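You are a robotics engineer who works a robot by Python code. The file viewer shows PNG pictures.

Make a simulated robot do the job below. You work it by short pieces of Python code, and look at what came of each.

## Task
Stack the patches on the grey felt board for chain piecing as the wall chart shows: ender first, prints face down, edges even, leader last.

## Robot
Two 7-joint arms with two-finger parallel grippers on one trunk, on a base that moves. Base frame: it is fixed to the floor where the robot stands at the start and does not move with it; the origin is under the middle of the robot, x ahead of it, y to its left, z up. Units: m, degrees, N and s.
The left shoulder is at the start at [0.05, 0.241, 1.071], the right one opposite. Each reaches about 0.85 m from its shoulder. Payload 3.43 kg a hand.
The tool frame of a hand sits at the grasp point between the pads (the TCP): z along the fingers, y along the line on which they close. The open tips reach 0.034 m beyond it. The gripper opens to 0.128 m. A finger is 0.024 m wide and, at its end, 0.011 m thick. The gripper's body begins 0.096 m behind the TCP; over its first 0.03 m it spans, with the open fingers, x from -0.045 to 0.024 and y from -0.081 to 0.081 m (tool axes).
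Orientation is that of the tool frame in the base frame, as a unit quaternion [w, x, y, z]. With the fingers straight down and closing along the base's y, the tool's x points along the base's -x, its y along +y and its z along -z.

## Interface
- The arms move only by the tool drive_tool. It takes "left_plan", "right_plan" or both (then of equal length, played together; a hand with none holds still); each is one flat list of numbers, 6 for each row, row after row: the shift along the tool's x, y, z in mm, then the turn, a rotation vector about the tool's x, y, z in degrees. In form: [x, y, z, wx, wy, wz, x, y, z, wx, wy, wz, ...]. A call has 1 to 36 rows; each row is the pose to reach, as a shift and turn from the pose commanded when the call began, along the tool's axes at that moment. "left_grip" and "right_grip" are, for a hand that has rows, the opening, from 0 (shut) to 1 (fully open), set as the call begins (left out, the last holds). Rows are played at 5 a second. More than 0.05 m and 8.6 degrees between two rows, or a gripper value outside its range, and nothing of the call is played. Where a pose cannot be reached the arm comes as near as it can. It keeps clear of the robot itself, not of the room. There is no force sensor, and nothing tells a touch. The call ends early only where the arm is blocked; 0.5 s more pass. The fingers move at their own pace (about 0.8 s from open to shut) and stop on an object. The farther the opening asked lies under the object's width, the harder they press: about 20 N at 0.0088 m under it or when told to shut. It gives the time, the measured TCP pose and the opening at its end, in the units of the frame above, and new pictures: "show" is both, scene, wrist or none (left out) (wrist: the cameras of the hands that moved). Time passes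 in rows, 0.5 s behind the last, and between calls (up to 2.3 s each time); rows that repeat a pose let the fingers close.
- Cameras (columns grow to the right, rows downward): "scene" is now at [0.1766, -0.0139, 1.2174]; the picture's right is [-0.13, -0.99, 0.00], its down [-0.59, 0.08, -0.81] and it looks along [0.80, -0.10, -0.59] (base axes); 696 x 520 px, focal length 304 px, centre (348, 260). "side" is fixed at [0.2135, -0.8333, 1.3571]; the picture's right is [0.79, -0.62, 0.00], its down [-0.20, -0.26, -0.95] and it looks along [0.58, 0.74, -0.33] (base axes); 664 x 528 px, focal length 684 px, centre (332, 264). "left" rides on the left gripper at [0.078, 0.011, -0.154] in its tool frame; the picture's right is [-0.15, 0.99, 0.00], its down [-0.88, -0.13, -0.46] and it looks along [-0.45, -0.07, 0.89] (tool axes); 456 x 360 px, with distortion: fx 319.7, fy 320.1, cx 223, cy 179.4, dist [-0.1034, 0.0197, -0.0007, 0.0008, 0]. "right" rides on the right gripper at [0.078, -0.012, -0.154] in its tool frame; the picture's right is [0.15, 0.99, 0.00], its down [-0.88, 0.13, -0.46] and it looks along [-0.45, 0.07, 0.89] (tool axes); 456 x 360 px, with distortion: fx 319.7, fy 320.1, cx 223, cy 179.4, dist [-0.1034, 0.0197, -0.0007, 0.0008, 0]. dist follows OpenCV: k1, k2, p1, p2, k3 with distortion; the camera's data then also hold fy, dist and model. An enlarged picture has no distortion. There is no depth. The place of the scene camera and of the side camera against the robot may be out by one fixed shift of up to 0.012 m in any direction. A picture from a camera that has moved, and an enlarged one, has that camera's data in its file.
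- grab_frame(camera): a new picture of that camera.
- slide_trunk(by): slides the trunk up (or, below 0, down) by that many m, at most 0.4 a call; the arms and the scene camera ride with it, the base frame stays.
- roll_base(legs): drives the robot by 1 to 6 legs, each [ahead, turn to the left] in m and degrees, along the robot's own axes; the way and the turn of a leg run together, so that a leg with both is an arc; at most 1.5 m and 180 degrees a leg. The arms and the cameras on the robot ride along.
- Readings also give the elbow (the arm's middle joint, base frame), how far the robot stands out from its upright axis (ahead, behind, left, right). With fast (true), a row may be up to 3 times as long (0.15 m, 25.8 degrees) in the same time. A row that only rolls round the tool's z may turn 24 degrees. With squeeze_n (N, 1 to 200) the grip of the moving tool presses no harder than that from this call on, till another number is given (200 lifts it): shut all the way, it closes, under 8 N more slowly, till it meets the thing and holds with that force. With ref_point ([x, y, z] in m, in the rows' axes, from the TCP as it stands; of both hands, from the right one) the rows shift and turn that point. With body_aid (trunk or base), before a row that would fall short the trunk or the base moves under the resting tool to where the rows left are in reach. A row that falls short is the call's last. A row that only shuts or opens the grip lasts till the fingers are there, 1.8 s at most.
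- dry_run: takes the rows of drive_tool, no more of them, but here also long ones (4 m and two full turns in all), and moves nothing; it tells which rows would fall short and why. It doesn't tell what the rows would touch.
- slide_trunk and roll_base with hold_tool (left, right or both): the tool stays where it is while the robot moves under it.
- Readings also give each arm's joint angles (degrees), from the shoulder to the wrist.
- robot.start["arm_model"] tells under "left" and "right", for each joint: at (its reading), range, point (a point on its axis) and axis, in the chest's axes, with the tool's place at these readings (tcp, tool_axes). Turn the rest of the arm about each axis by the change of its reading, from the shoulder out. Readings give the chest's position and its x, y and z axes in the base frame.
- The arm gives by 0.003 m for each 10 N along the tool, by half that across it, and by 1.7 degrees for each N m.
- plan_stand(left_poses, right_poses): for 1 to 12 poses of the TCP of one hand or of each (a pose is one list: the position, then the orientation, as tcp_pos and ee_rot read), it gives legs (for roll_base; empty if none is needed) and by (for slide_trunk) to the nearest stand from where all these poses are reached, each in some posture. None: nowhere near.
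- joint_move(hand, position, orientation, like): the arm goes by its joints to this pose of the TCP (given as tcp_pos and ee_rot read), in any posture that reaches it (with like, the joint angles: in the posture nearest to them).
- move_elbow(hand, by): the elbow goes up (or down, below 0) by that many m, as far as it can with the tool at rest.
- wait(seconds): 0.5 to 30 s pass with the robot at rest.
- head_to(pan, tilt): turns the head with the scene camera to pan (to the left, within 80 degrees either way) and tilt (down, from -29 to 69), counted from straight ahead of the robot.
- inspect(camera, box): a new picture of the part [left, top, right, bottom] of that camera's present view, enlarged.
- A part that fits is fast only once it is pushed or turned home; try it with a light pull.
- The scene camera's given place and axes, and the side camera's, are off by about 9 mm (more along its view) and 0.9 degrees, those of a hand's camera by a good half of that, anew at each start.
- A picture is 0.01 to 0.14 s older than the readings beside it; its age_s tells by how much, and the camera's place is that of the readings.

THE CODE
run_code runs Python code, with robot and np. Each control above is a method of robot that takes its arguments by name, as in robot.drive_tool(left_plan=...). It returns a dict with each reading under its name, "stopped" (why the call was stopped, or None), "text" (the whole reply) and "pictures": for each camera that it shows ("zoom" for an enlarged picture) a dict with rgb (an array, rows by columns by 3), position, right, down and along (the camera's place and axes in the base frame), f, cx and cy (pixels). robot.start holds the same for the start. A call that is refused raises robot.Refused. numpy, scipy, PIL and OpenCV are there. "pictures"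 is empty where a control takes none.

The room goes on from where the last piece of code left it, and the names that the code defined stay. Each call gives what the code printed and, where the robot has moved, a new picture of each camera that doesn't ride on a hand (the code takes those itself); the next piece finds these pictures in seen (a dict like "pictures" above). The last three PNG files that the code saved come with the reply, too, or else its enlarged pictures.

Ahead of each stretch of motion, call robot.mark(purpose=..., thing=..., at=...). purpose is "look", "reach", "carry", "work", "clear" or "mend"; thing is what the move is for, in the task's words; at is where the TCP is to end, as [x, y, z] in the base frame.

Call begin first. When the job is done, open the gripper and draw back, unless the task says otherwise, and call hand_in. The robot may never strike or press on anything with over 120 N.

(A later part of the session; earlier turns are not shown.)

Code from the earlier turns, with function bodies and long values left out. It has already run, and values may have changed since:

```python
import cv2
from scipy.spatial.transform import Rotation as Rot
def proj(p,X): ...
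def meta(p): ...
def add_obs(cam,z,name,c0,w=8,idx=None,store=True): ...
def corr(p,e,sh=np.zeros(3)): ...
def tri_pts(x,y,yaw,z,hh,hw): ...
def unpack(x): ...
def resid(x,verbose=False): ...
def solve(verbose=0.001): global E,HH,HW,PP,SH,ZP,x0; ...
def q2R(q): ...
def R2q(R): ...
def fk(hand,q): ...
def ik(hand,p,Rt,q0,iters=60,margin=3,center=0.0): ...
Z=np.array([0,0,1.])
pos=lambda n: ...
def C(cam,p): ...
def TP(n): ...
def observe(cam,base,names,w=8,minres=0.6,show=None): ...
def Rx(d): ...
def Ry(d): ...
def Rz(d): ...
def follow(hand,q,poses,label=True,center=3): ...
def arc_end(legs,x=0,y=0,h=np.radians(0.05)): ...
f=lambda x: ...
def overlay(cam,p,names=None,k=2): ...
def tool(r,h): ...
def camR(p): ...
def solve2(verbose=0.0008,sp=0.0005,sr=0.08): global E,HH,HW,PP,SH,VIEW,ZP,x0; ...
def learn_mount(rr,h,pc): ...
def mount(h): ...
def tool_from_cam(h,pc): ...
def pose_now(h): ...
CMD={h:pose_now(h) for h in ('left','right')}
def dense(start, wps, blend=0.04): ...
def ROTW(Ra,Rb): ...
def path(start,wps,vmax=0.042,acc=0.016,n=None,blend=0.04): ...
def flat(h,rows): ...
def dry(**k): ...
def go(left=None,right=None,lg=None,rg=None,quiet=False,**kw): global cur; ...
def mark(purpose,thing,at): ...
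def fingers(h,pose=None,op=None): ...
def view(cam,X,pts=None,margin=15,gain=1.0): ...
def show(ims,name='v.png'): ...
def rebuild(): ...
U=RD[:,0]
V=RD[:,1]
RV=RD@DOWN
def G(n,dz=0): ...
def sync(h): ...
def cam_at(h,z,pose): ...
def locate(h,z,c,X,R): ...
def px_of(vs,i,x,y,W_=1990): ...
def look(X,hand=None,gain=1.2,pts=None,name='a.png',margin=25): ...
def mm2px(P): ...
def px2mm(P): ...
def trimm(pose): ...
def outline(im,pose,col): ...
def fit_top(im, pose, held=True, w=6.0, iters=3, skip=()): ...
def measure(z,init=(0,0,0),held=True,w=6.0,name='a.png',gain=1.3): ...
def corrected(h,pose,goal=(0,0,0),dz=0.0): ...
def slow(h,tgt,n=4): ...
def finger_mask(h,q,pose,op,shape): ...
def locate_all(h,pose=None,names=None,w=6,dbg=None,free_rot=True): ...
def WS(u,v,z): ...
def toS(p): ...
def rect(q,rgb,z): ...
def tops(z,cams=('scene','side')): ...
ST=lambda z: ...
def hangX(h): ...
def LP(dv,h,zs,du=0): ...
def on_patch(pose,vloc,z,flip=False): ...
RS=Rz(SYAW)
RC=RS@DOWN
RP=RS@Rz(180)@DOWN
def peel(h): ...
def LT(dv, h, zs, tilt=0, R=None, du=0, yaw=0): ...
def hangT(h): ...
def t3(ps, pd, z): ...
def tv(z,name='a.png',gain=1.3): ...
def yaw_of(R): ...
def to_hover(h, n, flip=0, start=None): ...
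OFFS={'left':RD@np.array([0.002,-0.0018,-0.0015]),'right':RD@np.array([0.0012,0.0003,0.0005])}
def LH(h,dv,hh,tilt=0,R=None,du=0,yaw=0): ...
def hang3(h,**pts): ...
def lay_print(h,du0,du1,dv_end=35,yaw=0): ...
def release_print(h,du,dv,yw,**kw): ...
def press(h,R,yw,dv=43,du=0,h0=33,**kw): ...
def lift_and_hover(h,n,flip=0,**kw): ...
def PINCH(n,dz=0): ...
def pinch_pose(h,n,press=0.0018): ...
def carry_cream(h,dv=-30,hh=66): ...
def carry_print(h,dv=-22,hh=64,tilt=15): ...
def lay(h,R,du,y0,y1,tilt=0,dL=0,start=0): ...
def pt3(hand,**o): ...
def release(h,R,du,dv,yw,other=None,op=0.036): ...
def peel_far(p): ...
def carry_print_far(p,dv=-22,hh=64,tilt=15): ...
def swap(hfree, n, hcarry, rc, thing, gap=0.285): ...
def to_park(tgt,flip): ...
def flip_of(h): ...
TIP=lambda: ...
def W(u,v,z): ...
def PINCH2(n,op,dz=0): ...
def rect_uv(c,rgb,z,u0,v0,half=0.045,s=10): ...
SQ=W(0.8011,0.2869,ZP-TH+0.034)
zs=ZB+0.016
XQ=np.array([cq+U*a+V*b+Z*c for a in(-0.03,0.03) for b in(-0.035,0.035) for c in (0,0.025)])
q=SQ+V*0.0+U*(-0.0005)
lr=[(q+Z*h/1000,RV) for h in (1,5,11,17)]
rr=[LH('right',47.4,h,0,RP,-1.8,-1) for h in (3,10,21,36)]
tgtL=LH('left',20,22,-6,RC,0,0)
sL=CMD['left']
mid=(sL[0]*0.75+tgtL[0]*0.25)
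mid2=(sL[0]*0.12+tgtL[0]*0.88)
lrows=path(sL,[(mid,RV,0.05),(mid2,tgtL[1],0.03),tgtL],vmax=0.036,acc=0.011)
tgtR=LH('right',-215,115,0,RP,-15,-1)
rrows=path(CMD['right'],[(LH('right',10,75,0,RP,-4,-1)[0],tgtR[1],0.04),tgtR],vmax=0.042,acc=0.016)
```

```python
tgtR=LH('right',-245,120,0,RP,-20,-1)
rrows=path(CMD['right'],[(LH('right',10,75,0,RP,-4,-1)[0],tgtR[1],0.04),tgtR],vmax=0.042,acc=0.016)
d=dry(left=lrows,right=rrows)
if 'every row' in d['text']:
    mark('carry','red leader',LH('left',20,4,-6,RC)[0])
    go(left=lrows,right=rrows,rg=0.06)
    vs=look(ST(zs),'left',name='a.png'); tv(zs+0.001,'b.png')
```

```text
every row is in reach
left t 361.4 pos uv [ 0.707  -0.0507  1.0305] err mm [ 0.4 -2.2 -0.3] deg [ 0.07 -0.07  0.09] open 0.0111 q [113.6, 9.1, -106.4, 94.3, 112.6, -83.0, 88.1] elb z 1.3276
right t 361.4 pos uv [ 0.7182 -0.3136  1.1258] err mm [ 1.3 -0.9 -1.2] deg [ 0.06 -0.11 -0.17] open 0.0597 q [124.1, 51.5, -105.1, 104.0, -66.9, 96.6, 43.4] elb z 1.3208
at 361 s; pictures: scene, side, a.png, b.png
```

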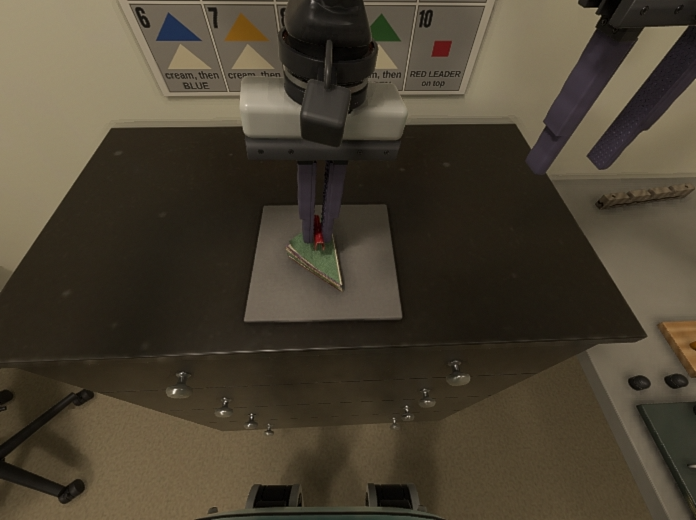

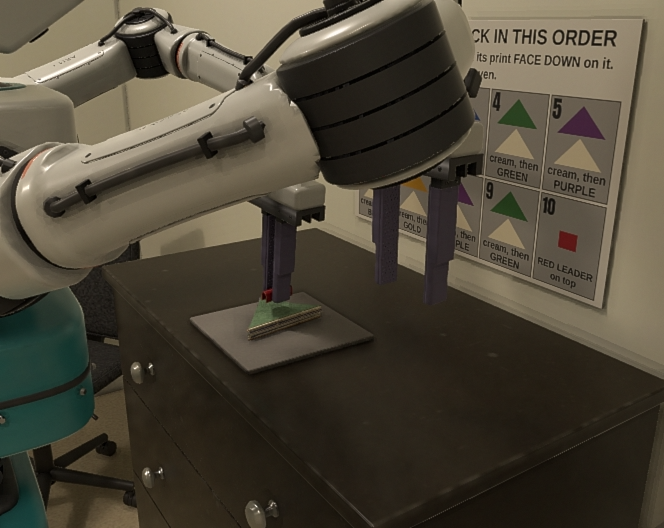

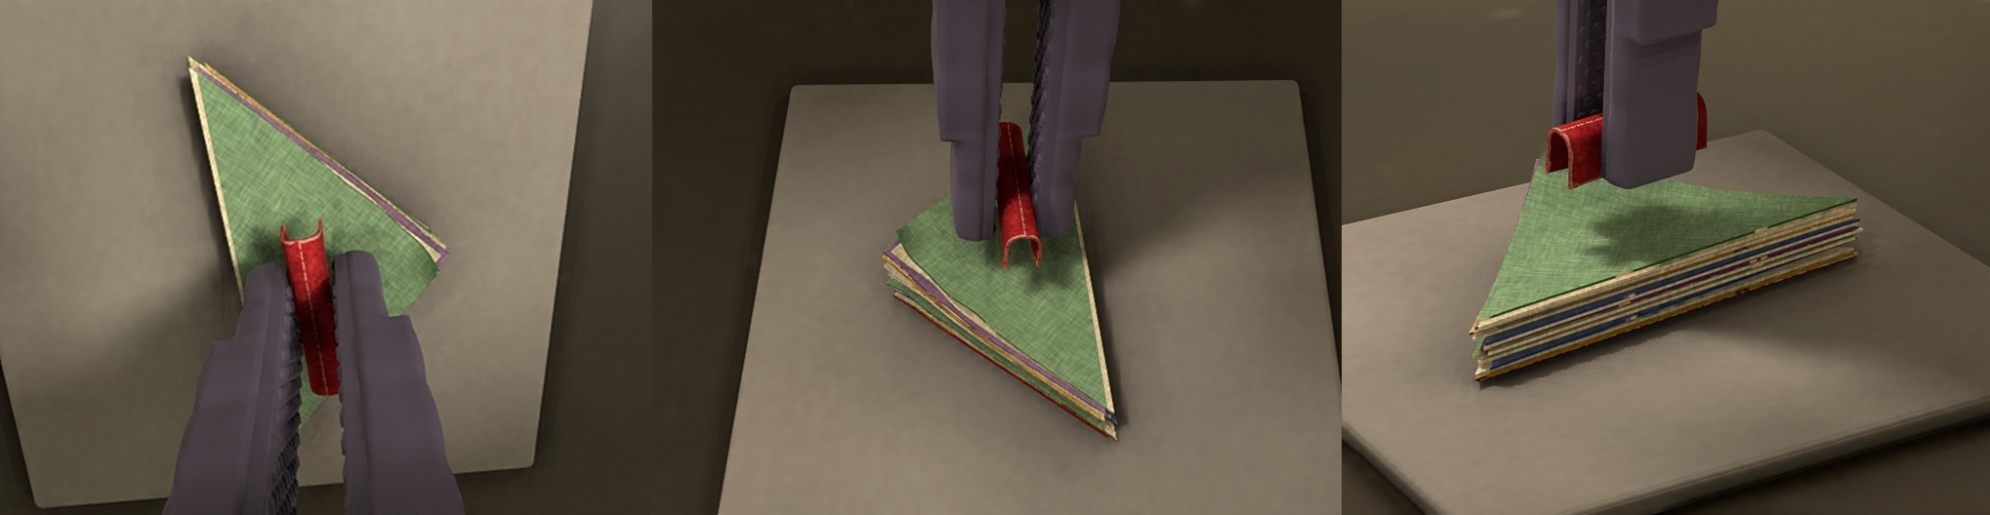

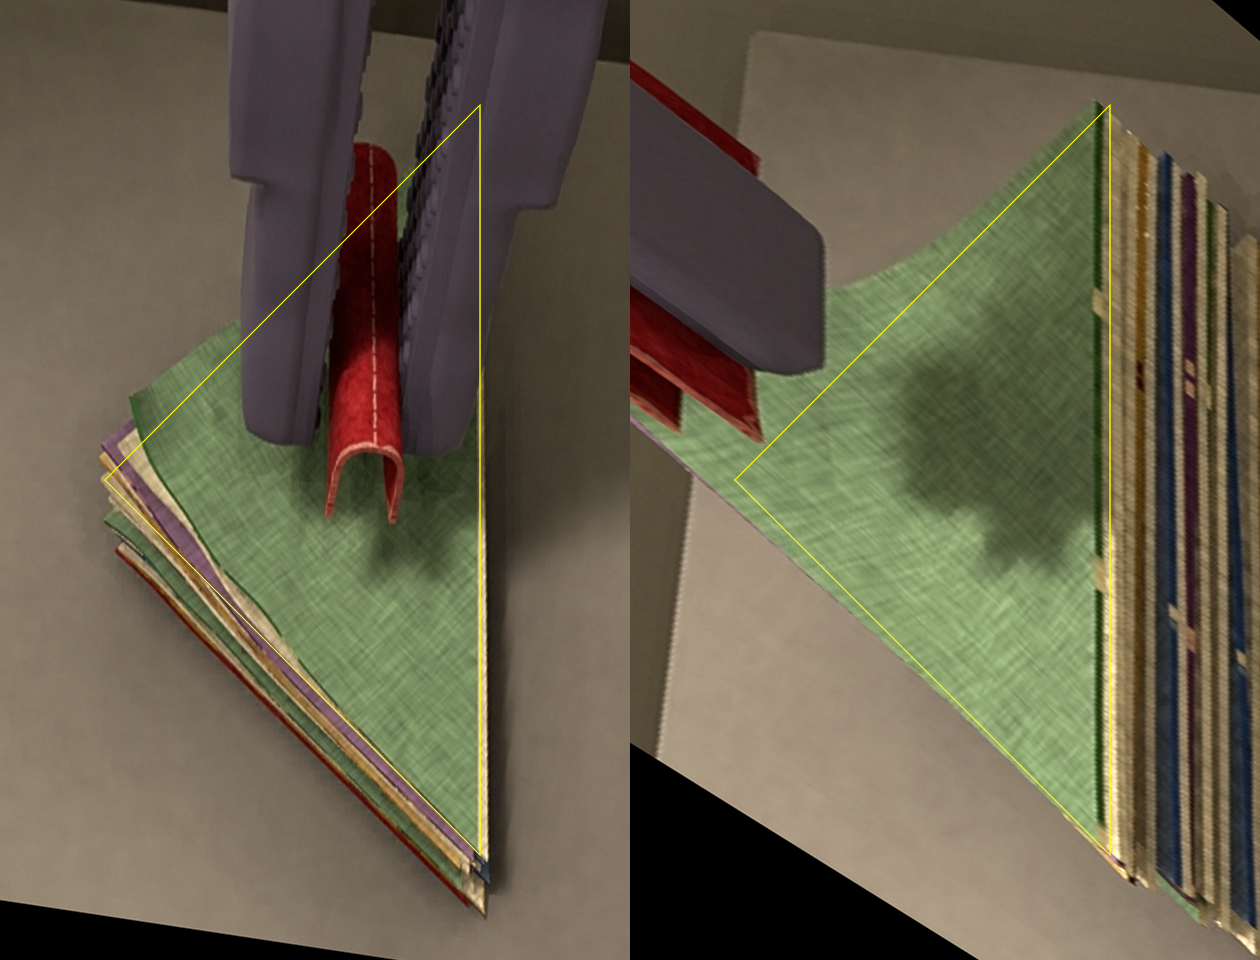

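```python
print('leader near legs')
pt3('left',h=(282,226),s=(1038,267),d=(1571,188))
pt3('left',h=(321,219),s=(1005,267),d=(1548,172))
print('green tip'); pt3('left',h=(439,270),s=(897,231))
print('purple tip'); pt3('left',h=(448,256),s=(885,251),d=(1536,160))
# profile of the near short edge from hand + scene
ch=cam_at('left',vs[0][0],(CMD['left'][0]+OFFS['left'],CMD['left'][1])); cs_=C('scene',vs[1][0]); cd=C('side',vs[2][0])
# dense height by matching rectified scene/side images at trial heights
def rectS(c,rgb,z,s=4):
    uu=np.arange(40,-40,-1/s); vv=np.arange(65,-5,-1/s)
    UU,VV=np.meshgrid(uu,vv,indexing='ij'); P=WS(0,0,z)[None]+np.stack([UU,VV,0*UU],-1).reshape(-1,3)@RS.T/1000
    q=proj(c,P).reshape(len(uu),len(vv),2).astype(np.float32); g=cv2.remap(rgb.astype(np.float32).mean(2),q[...,0],q[...,1],cv2.INTER_CUBIC)
    return cv2.GaussianBlur(g,(0,0),1.5)-cv2.GaussianBlur(g,(0,0),7),uu,vv
hs=np.arange(-2,20,0.5); S=[]
for h in hs:
    a,uu,vv=rectS(cs_,vs[1][0]['rgb'],zs+h/1000); b,_,_=rectS(ch,vs[0][0]['rgb'],zs+h/1000)
    f=lambda x: cv2.GaussianBlur(x,(0,0),12)
    S.append(f(a*b)/np.sqrt(f(a*a)*f(b*b)+1e-6))
S=np.array(S)
for u in (-30,-25,-20,-10,0):
    print(u,[(v,hs[S[:,np.argmin(abs(uu-u)),np.argmin(abs(vv-v))].argmax()].item(),round(S[:,np.argmin(abs(uu-u)),np.argmin(abs(vv-v))].max().item(),1)) for v in (8,15,22,28,34,40,46) if v+abs(u)<58])
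```

```text
leader near legs
[-22.7  14.5  22.8] [1.2 1.2 0.2]
[-22.9  24.4  24.3] [0.9 0.8 0.1]
green tip
[ 1.1 55.9 16.1] [0.8 0.8]
purple tip
[-1.7 60.4 11.2] [1.4 0.8 0.8]
-30 [(8, -2.0, 0.0), (15, 15.0, 0.2), (22, 8.5, 0.1)]
-25 [(8, -2.0, 0.0), (15, 7.0, 0.2), (22, 19.5, 0.1), (28, -2.0, 0.6)]
-20 [(8, -1.5, 0.1), (15, 5.5, 0.4), (22, 6.0, 0.2), (28, -1.0, 0.3), (34, -1.5, 0.6)]
-10 [(8, -2.0, 0.4), (15, 11.5, 0.2), (22, 8.5, 0.1), (28, -1.0, 0.1), (34, 1.0, 0.3), (40, 17.5, 0.2), (46, 4.5, 0.2)]
0 [(8, 12.5, 0.4), (15, 12.5, 0.4), (22, 7.0, 0.2), (28, -2.0, 0.1), (34, 16.0, 0.2), (40, 15.0, 0.4), (46, 5.5, 0.5)]
at 361 s; pictures: none, as the robot has not moved
```

```python
rows=[LH('left',20.3,h,t,RC,0,0) for h,t in ((15,-8),(8.5,-9.5),(4.2,-10))]
go(left=rows)
rows=[LH('left',dv,h,t,RC,0,0) for dv,h,t in ((20.2,6,-10),(19.8,11,-9),(19.8,20,-6),(20,31,-3))]
mark('clear','red leader',rows[-1][0])
go(left=rows,lg=0.037)
vs=look(ST(zs),'left',name='a.png'); tv(zs+0.002,'b.png')
```

```text
left t 362.4 pos uv [ 0.7077 -0.0532  1.0116] err mm [ 0.8 -2.6 -1.1] deg [-0.02 -0.18  0.15] open 0.0111 q [112.0, 5.3, -108.2, 91.5, 111.9, -84.6, 88.5] elb z 1.3191
left t 363.6 pos uv [ 0.7084 -0.0479  1.0384] err mm [ 1.9 -1.2 -1.6] deg [ 0.16 -0.11  0.11] open 0.0373 q [114.5, 12.0, -105.7, 96.4, 113.0, -81.1, 87.5] elb z 1.3292
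at 364 s; pictures: scene, side, a.png, b.png
```

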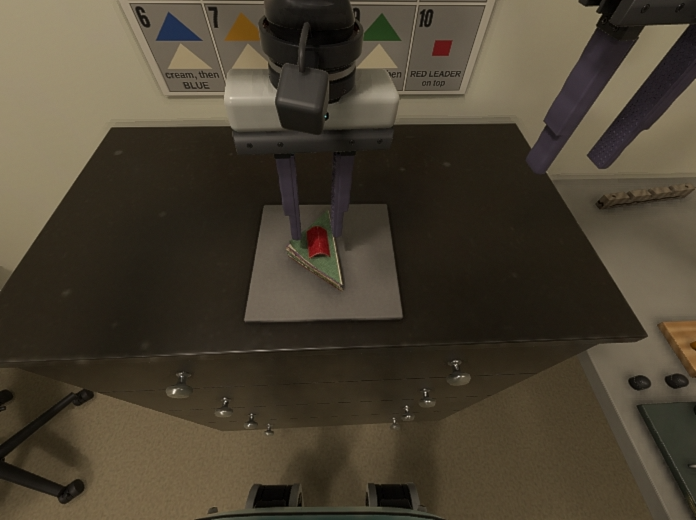

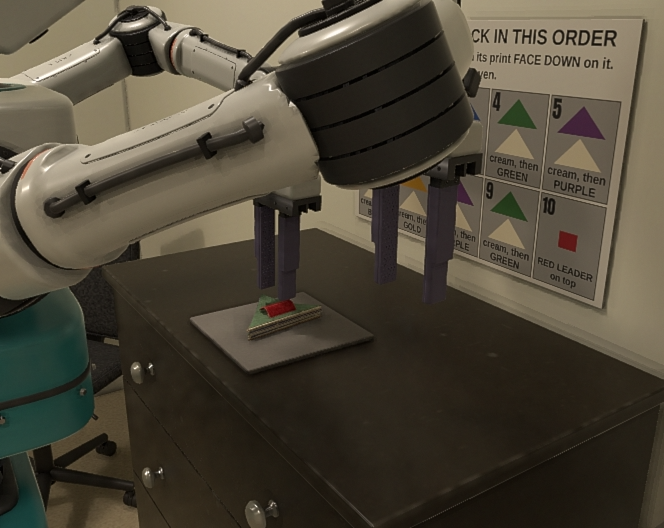

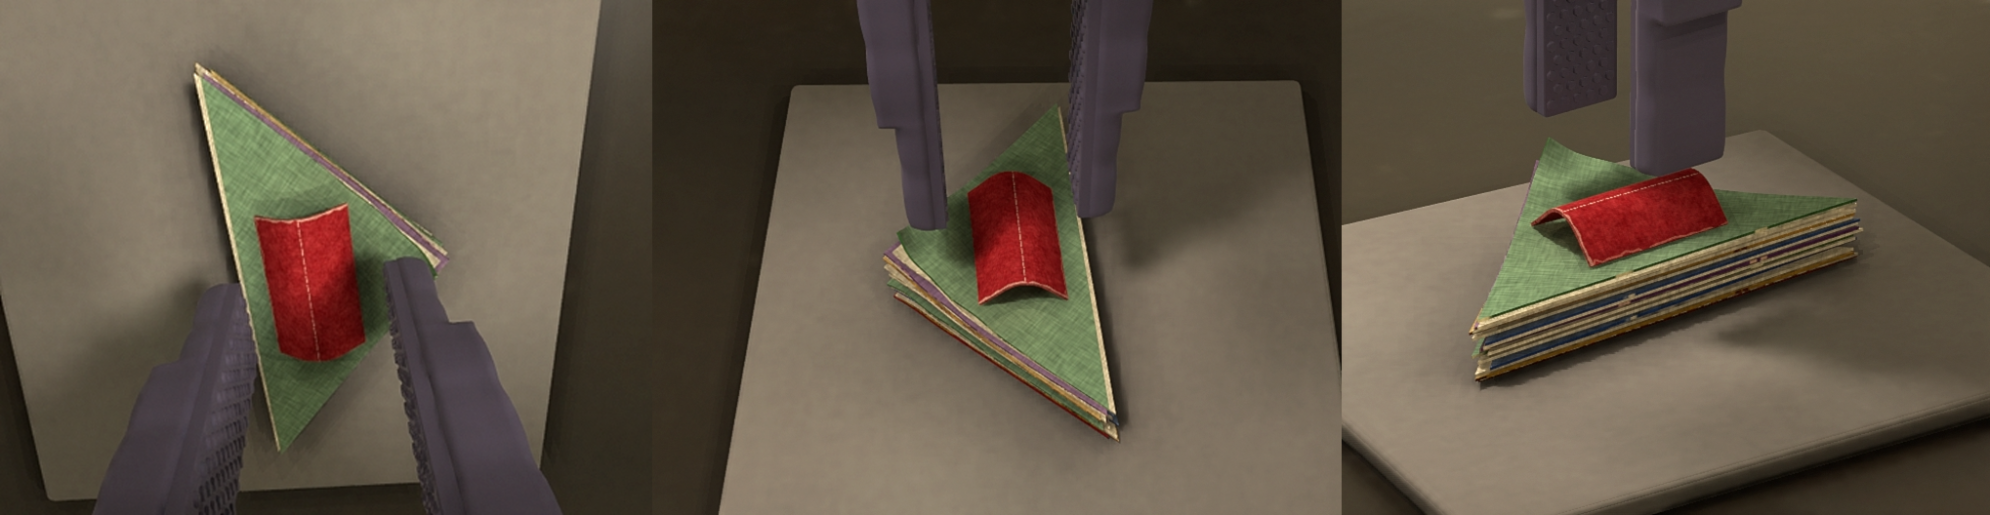

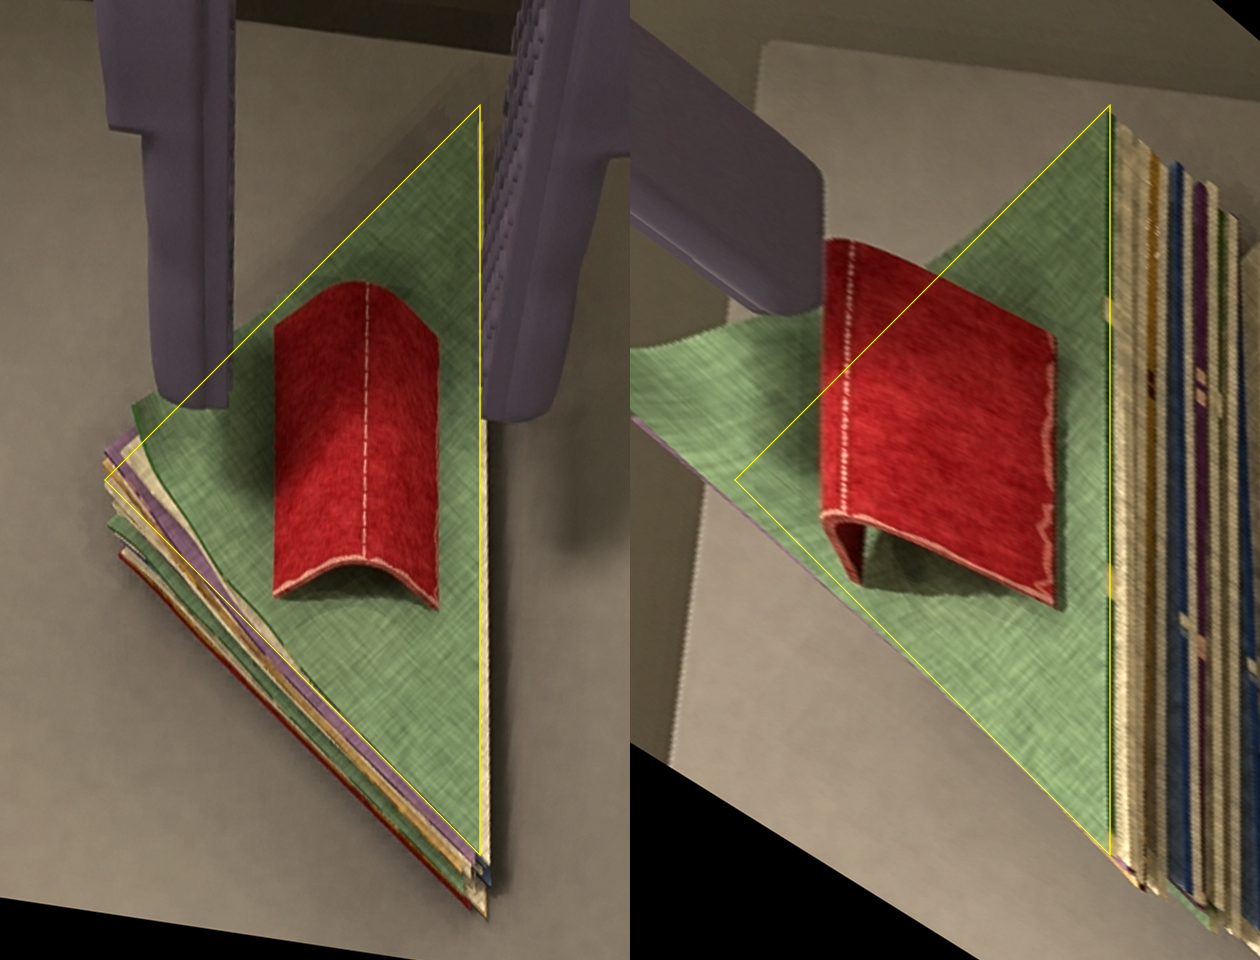

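```python
rows=[LH('left',20.3,h,t,RC,-0.3,0) for h,t in ((29,-2.5),(25.5,-2),(21,-1.5),(16,-1),(11,-1),(6.5,-1),(3,-1),(0.3,-1))]
mark('work','red leader: press it flat',rows[-1][0])
go(left=rows,lg=0.0)
vs=look(ST(zs),'left',name='a.png'); tv(zs+0.002,'b.png')
```

```text
left t 365.5 pos uv [ 0.7086 -0.0462  1.0087] err mm [ 2.6 -0.9 -0.6] deg [ 0.19 -0.36  0.  ] open 0.0002 q [111.6, 13.4, -107.4, 99.3, 109.1, -76.6, 89.1] elb z 1.3145
at 366 s; pictures: scene, side, a.png, b.png
```

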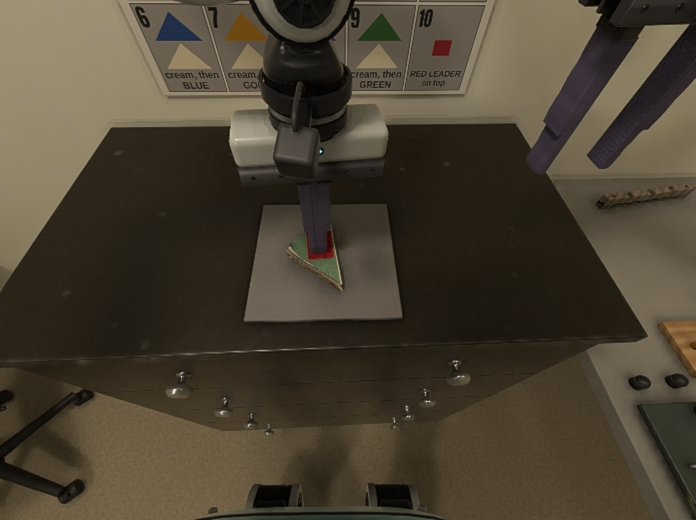

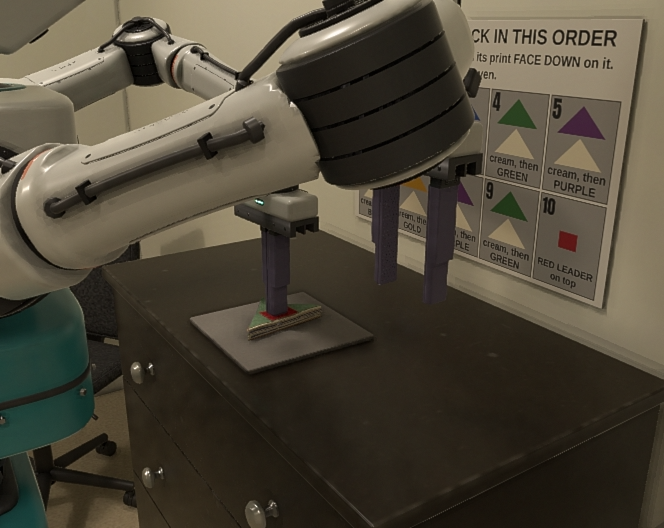

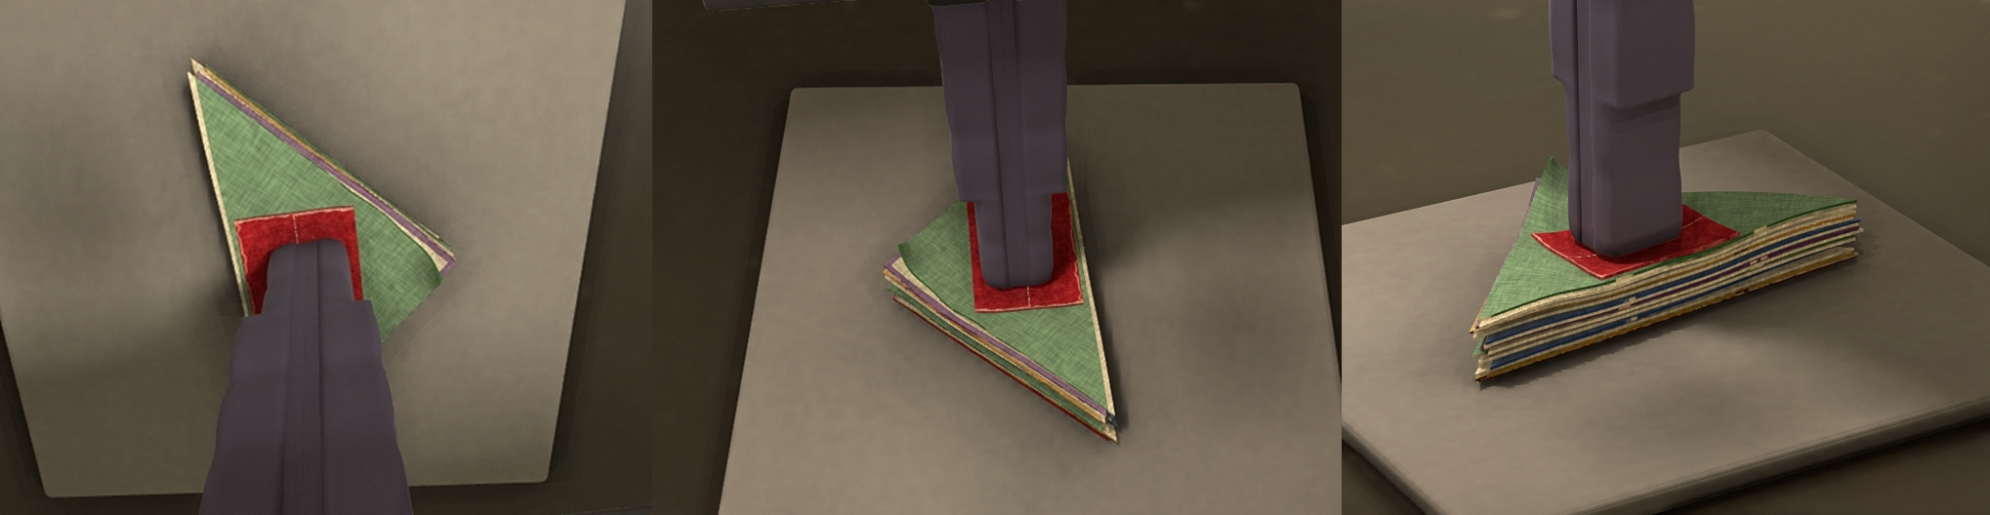

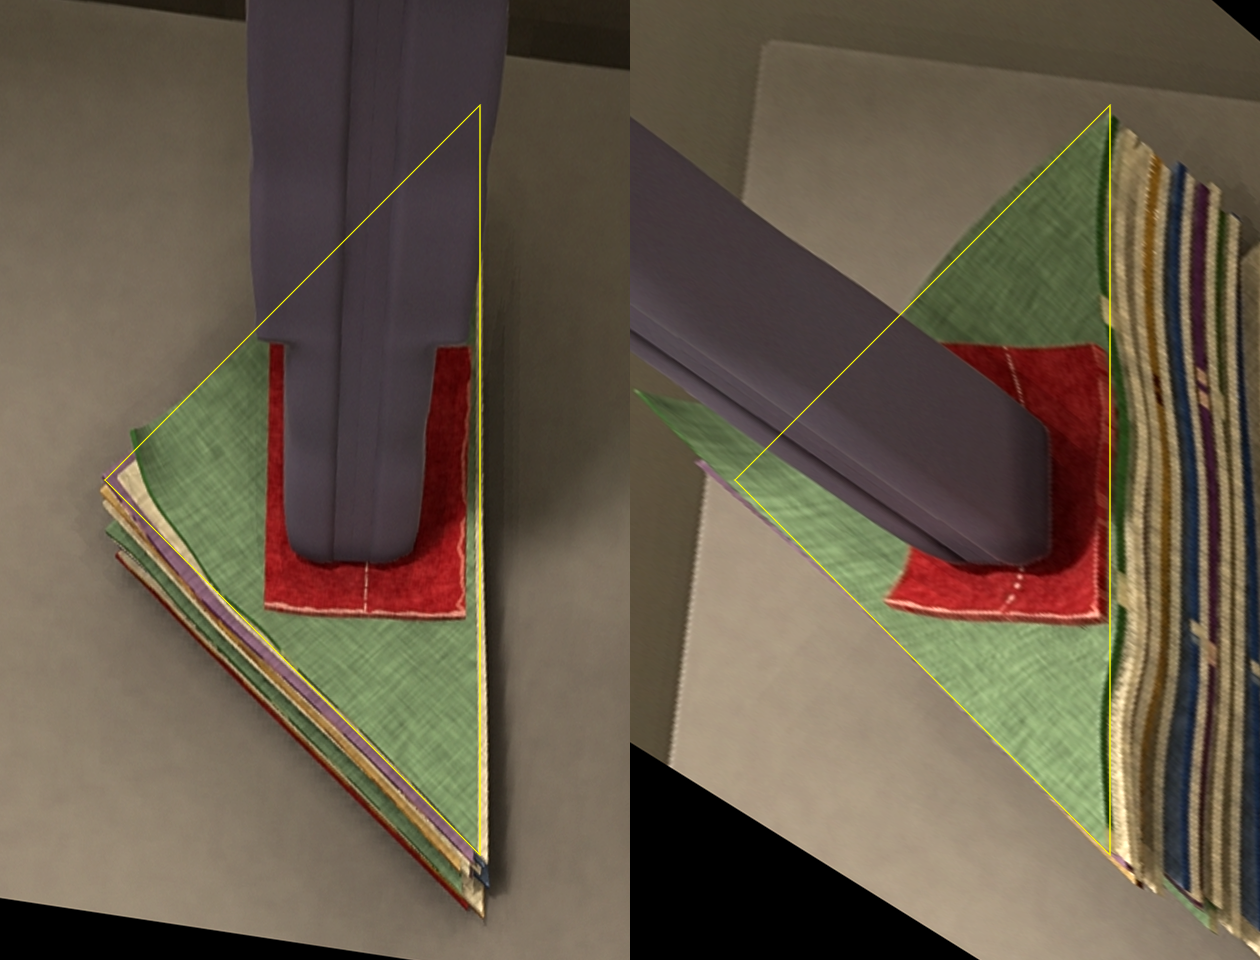

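```python
rows=[LH('left',20.3,h,-1,RC,-0.3,0) for h in (2.5,8,19,34)]
mark('clear','red leader',rows[-1][0])
go(left=rows)
vs=look(ST(zs),'left',name='a.png'); tv(zs+0.002,'b.png')
```

```text
left t 366.7 pos uv [ 0.7076 -0.0481  1.0403] err mm [ 1.6 -2.8 -2.7] deg [ 0.2  -0.29 -0.  ] open 0.0002 q [114.1, 13.8, -104.4, 98.0, 112.0, -80.4, 88.0] elb z 1.3252
at 367 s; pictures: scene, side, a.png, b.png
```

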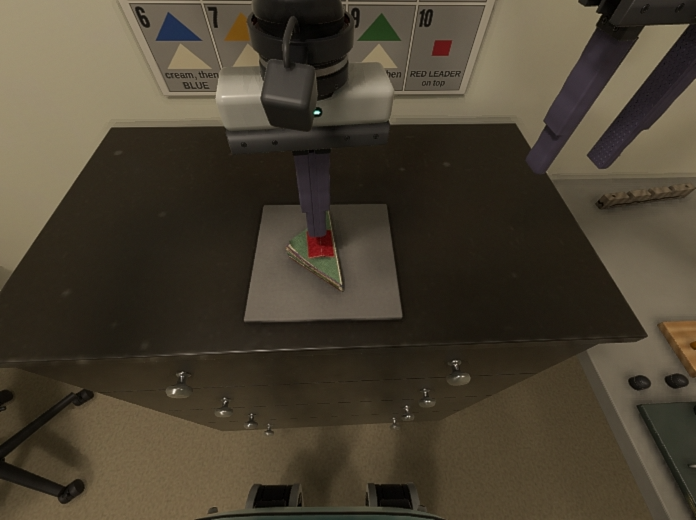

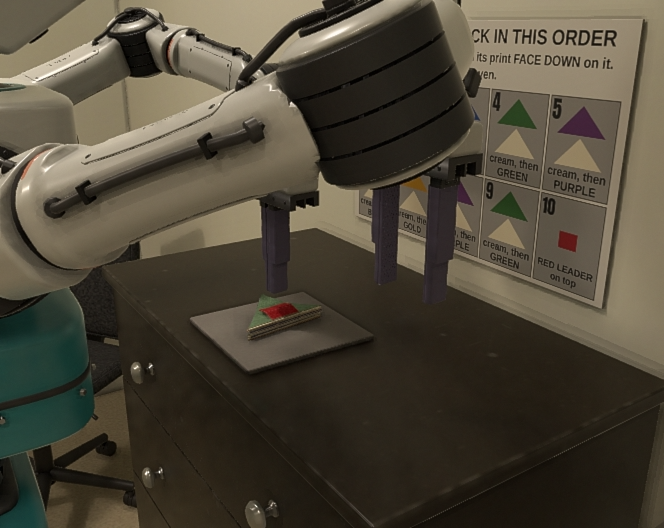

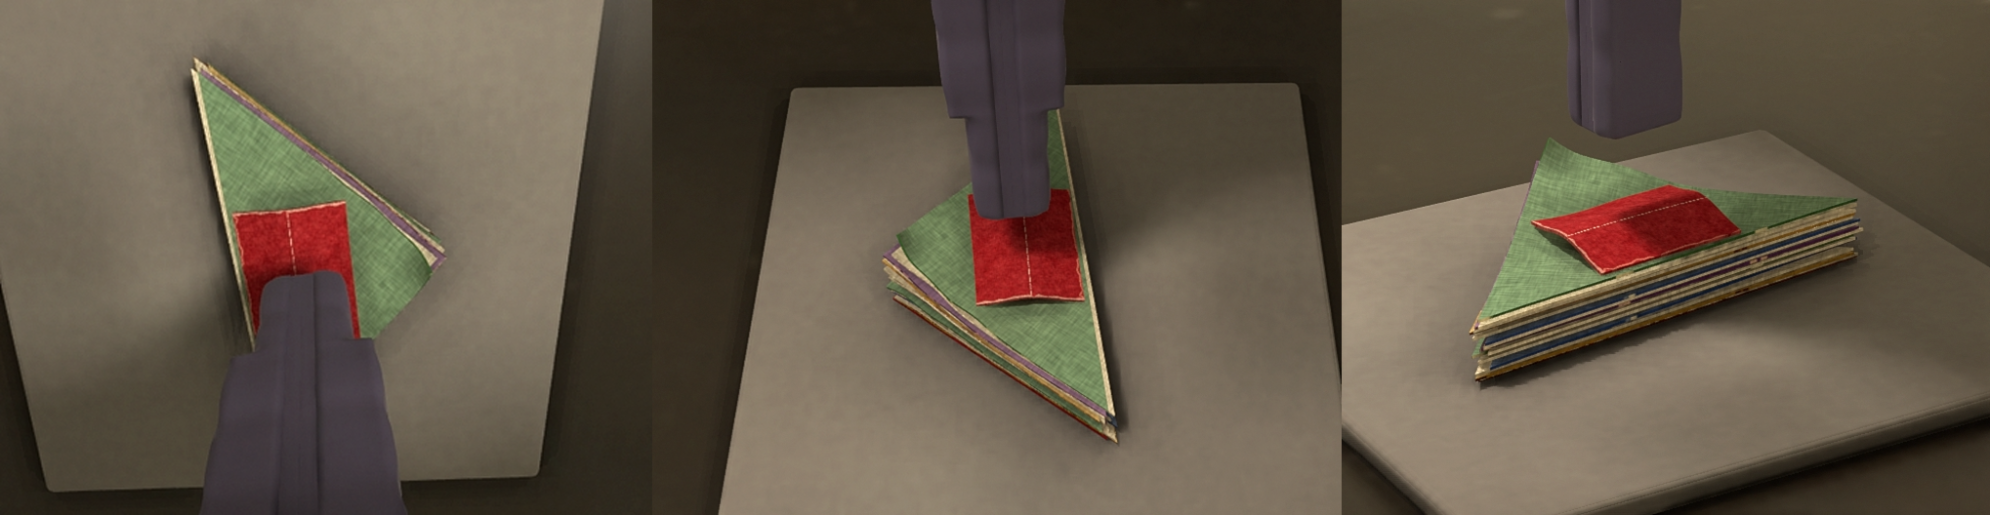

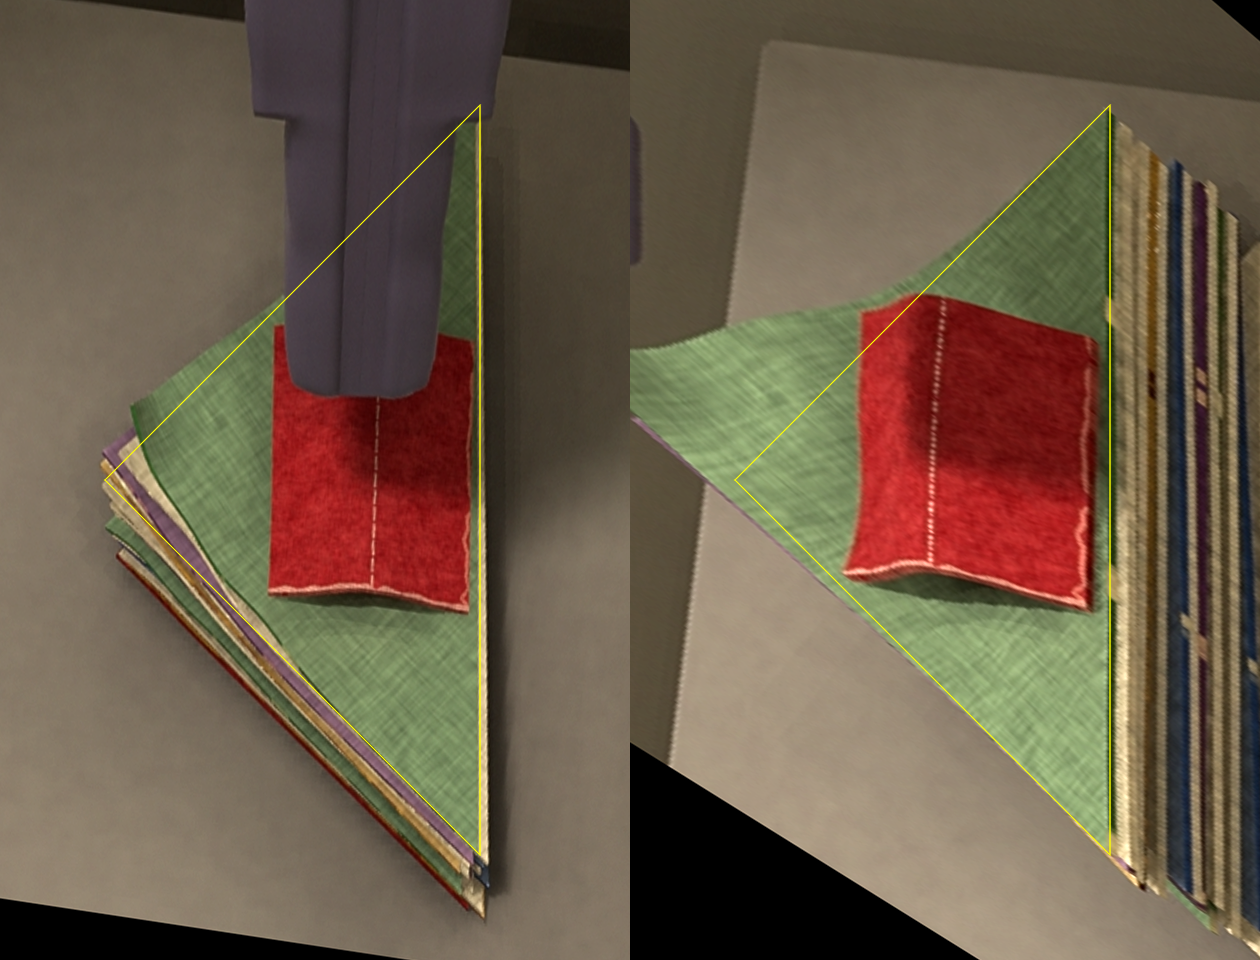

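```python
def box(u,v,r=0.012,z0=-0.018,z1=0.018): return np.array([WS(u/1000+a,v/1000+b,zs+c) for a in(-r,r) for b in(-r,r) for c in (z0,z1)])
vs=look(box(-60,2,z1=0.003),'left',name='b.png',margin=3)
vs=look(box(60,2,z1=0.003),'left',name='c.png',margin=3)
vs=look(box(0,54),'left',name='a.png',margin=3)
```

```text
at 367 s; pictures: b.png, c.png, a.png
```

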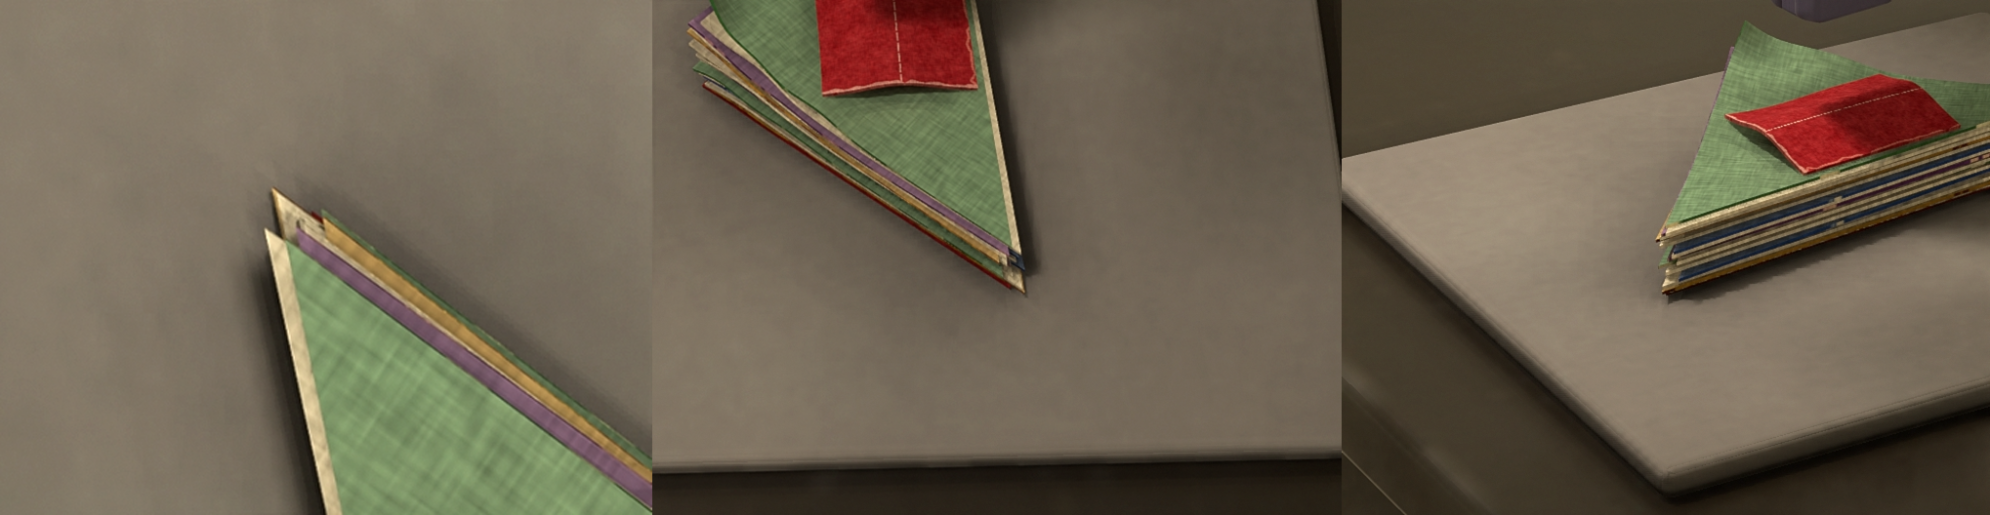

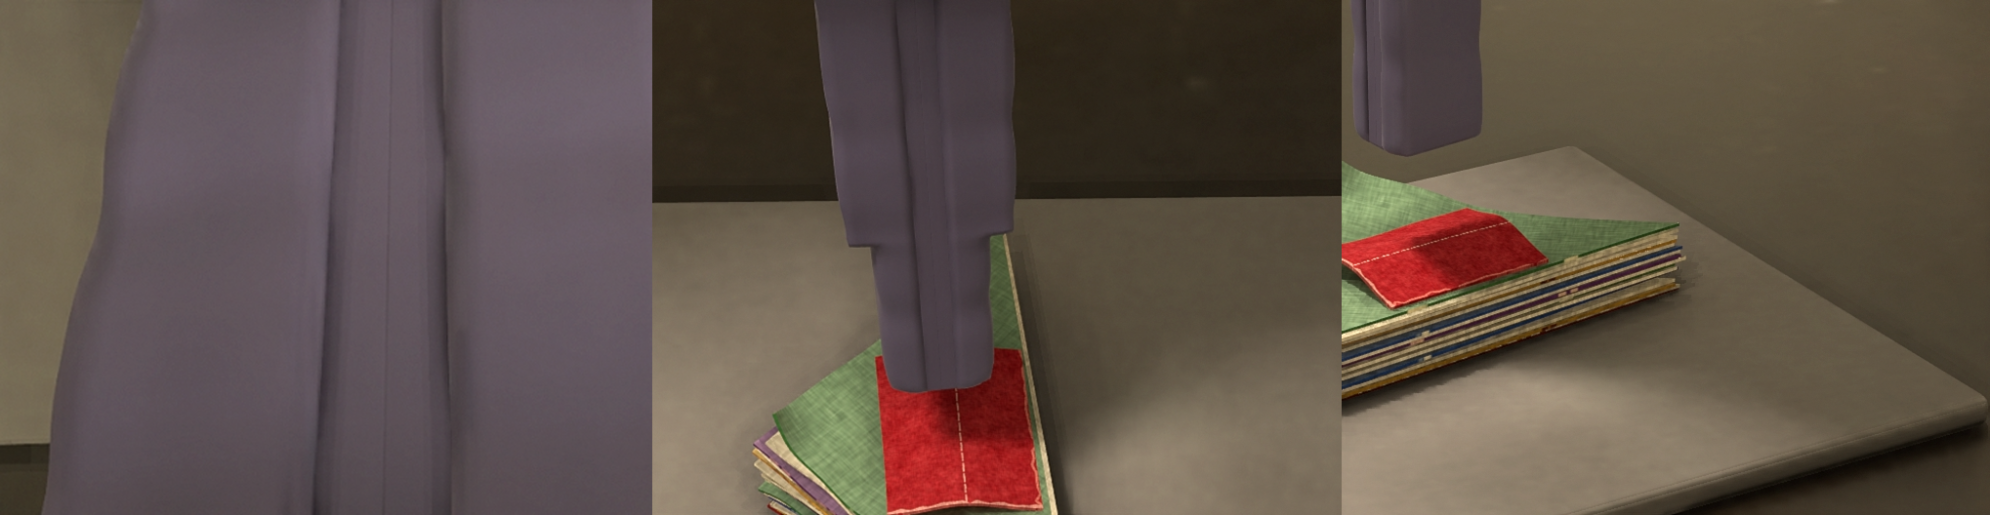

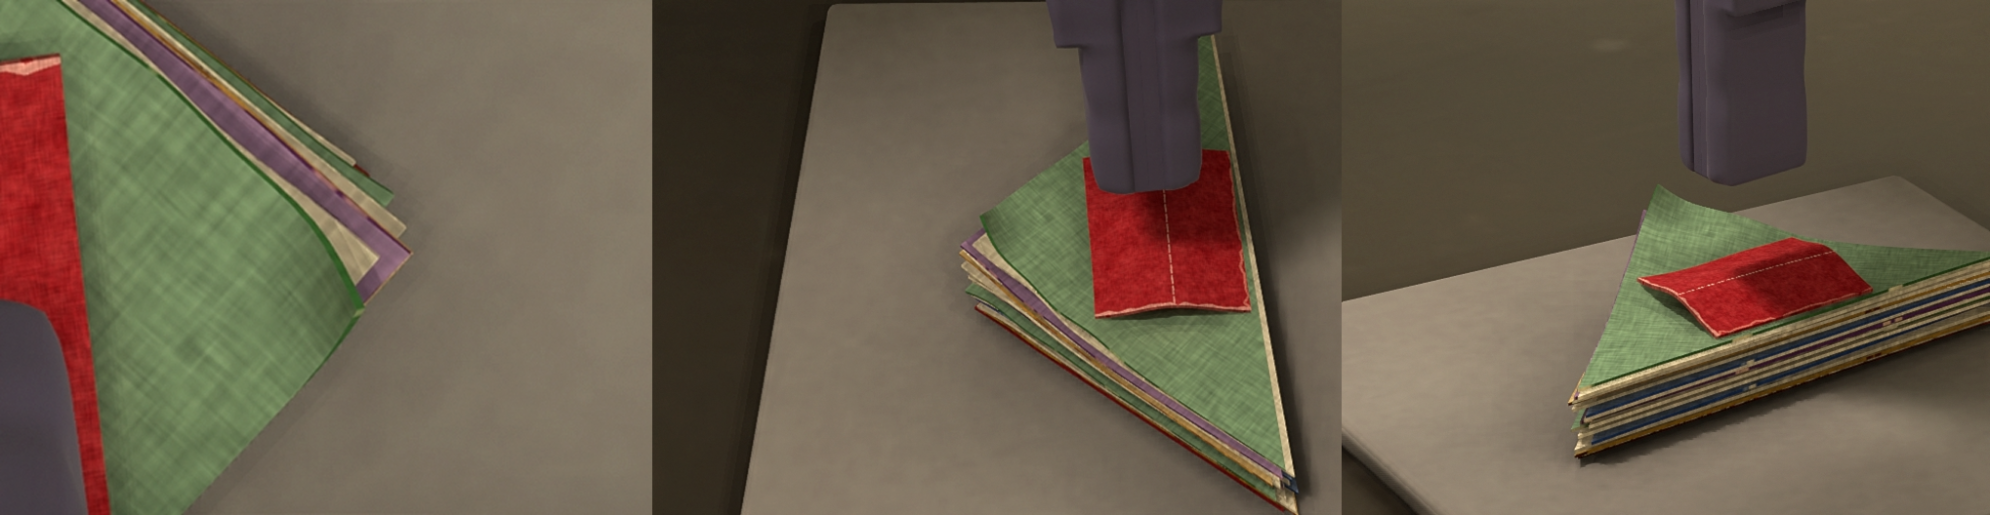

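```python
for nm,o in dict(green9=dict(h=(363,310),s=(980,216),d=(1659,184)),cream9=dict(h=(379,257),s=(972,242)),purple8=dict(h=(412,253),s=(961,246),d=(1643,211)),green4=dict(h=(393,194),s=(965,292)),cream7=dict(h=(406,223),s=(961,265)),ender=dict(h=(369,172),s=(976,309))).items():
    print(nm,end=' '); pt3('left',**o)
```

```text
green9 [-1.  56.  18.7] [0.4 0.5 0.3]
cream9 [-2.9 58.7 12.2] [0.5 0.5]
purple8 [-2.1 61.5 10.4] [0.3 0.3 0.1]
green4 [-1.5 63.1 -7.2] [0.4 0.4]
cream7 [-2.7 62.3  4.4] [0.4 0.4]
ender [ -1.7  61.8 -13.7] [0.2 0.2]
at 367 s; pictures: none, as the robot has not moved
```

```python
duL=-1.8
seq=[(26,36,0),(38,35,2),(50,30,5),(56,23,8),(59,17.5,12),(61.5,12,17),(63.3,6.5,22),(64.4,1.5,26),(64.9,-2.8,29)]
rows=[LH('left',dv,h,t,RC,-0.3+(duL+0.3)*min(1,i/3),0) for i,(dv,h,t) in enumerate(seq)]
d=dry(left=rows)
if 'every row' in d['text']:
    mark('work','last green print: bend its curled point flat',rows[-1][0])
    go(left=rows)
    vs=look(box(0,45,r=0.025),'left',name='a.png',margin=3); tv(zs+0.001,'b.png')
```

```text
every row is in reach
left t 368.9 pos uv [0.6996 0.0137 1.0014] err mm [ 2.  -2.2 -0.6] deg [ 0.1  -0.13  0.05] open 0.0002 q [104.6, 48.9, -106.3, 121.9, 101.5, -52.2, 77.5] elb z 1.2562
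at 369 s; pictures: scene, side, a.png, b.png
```

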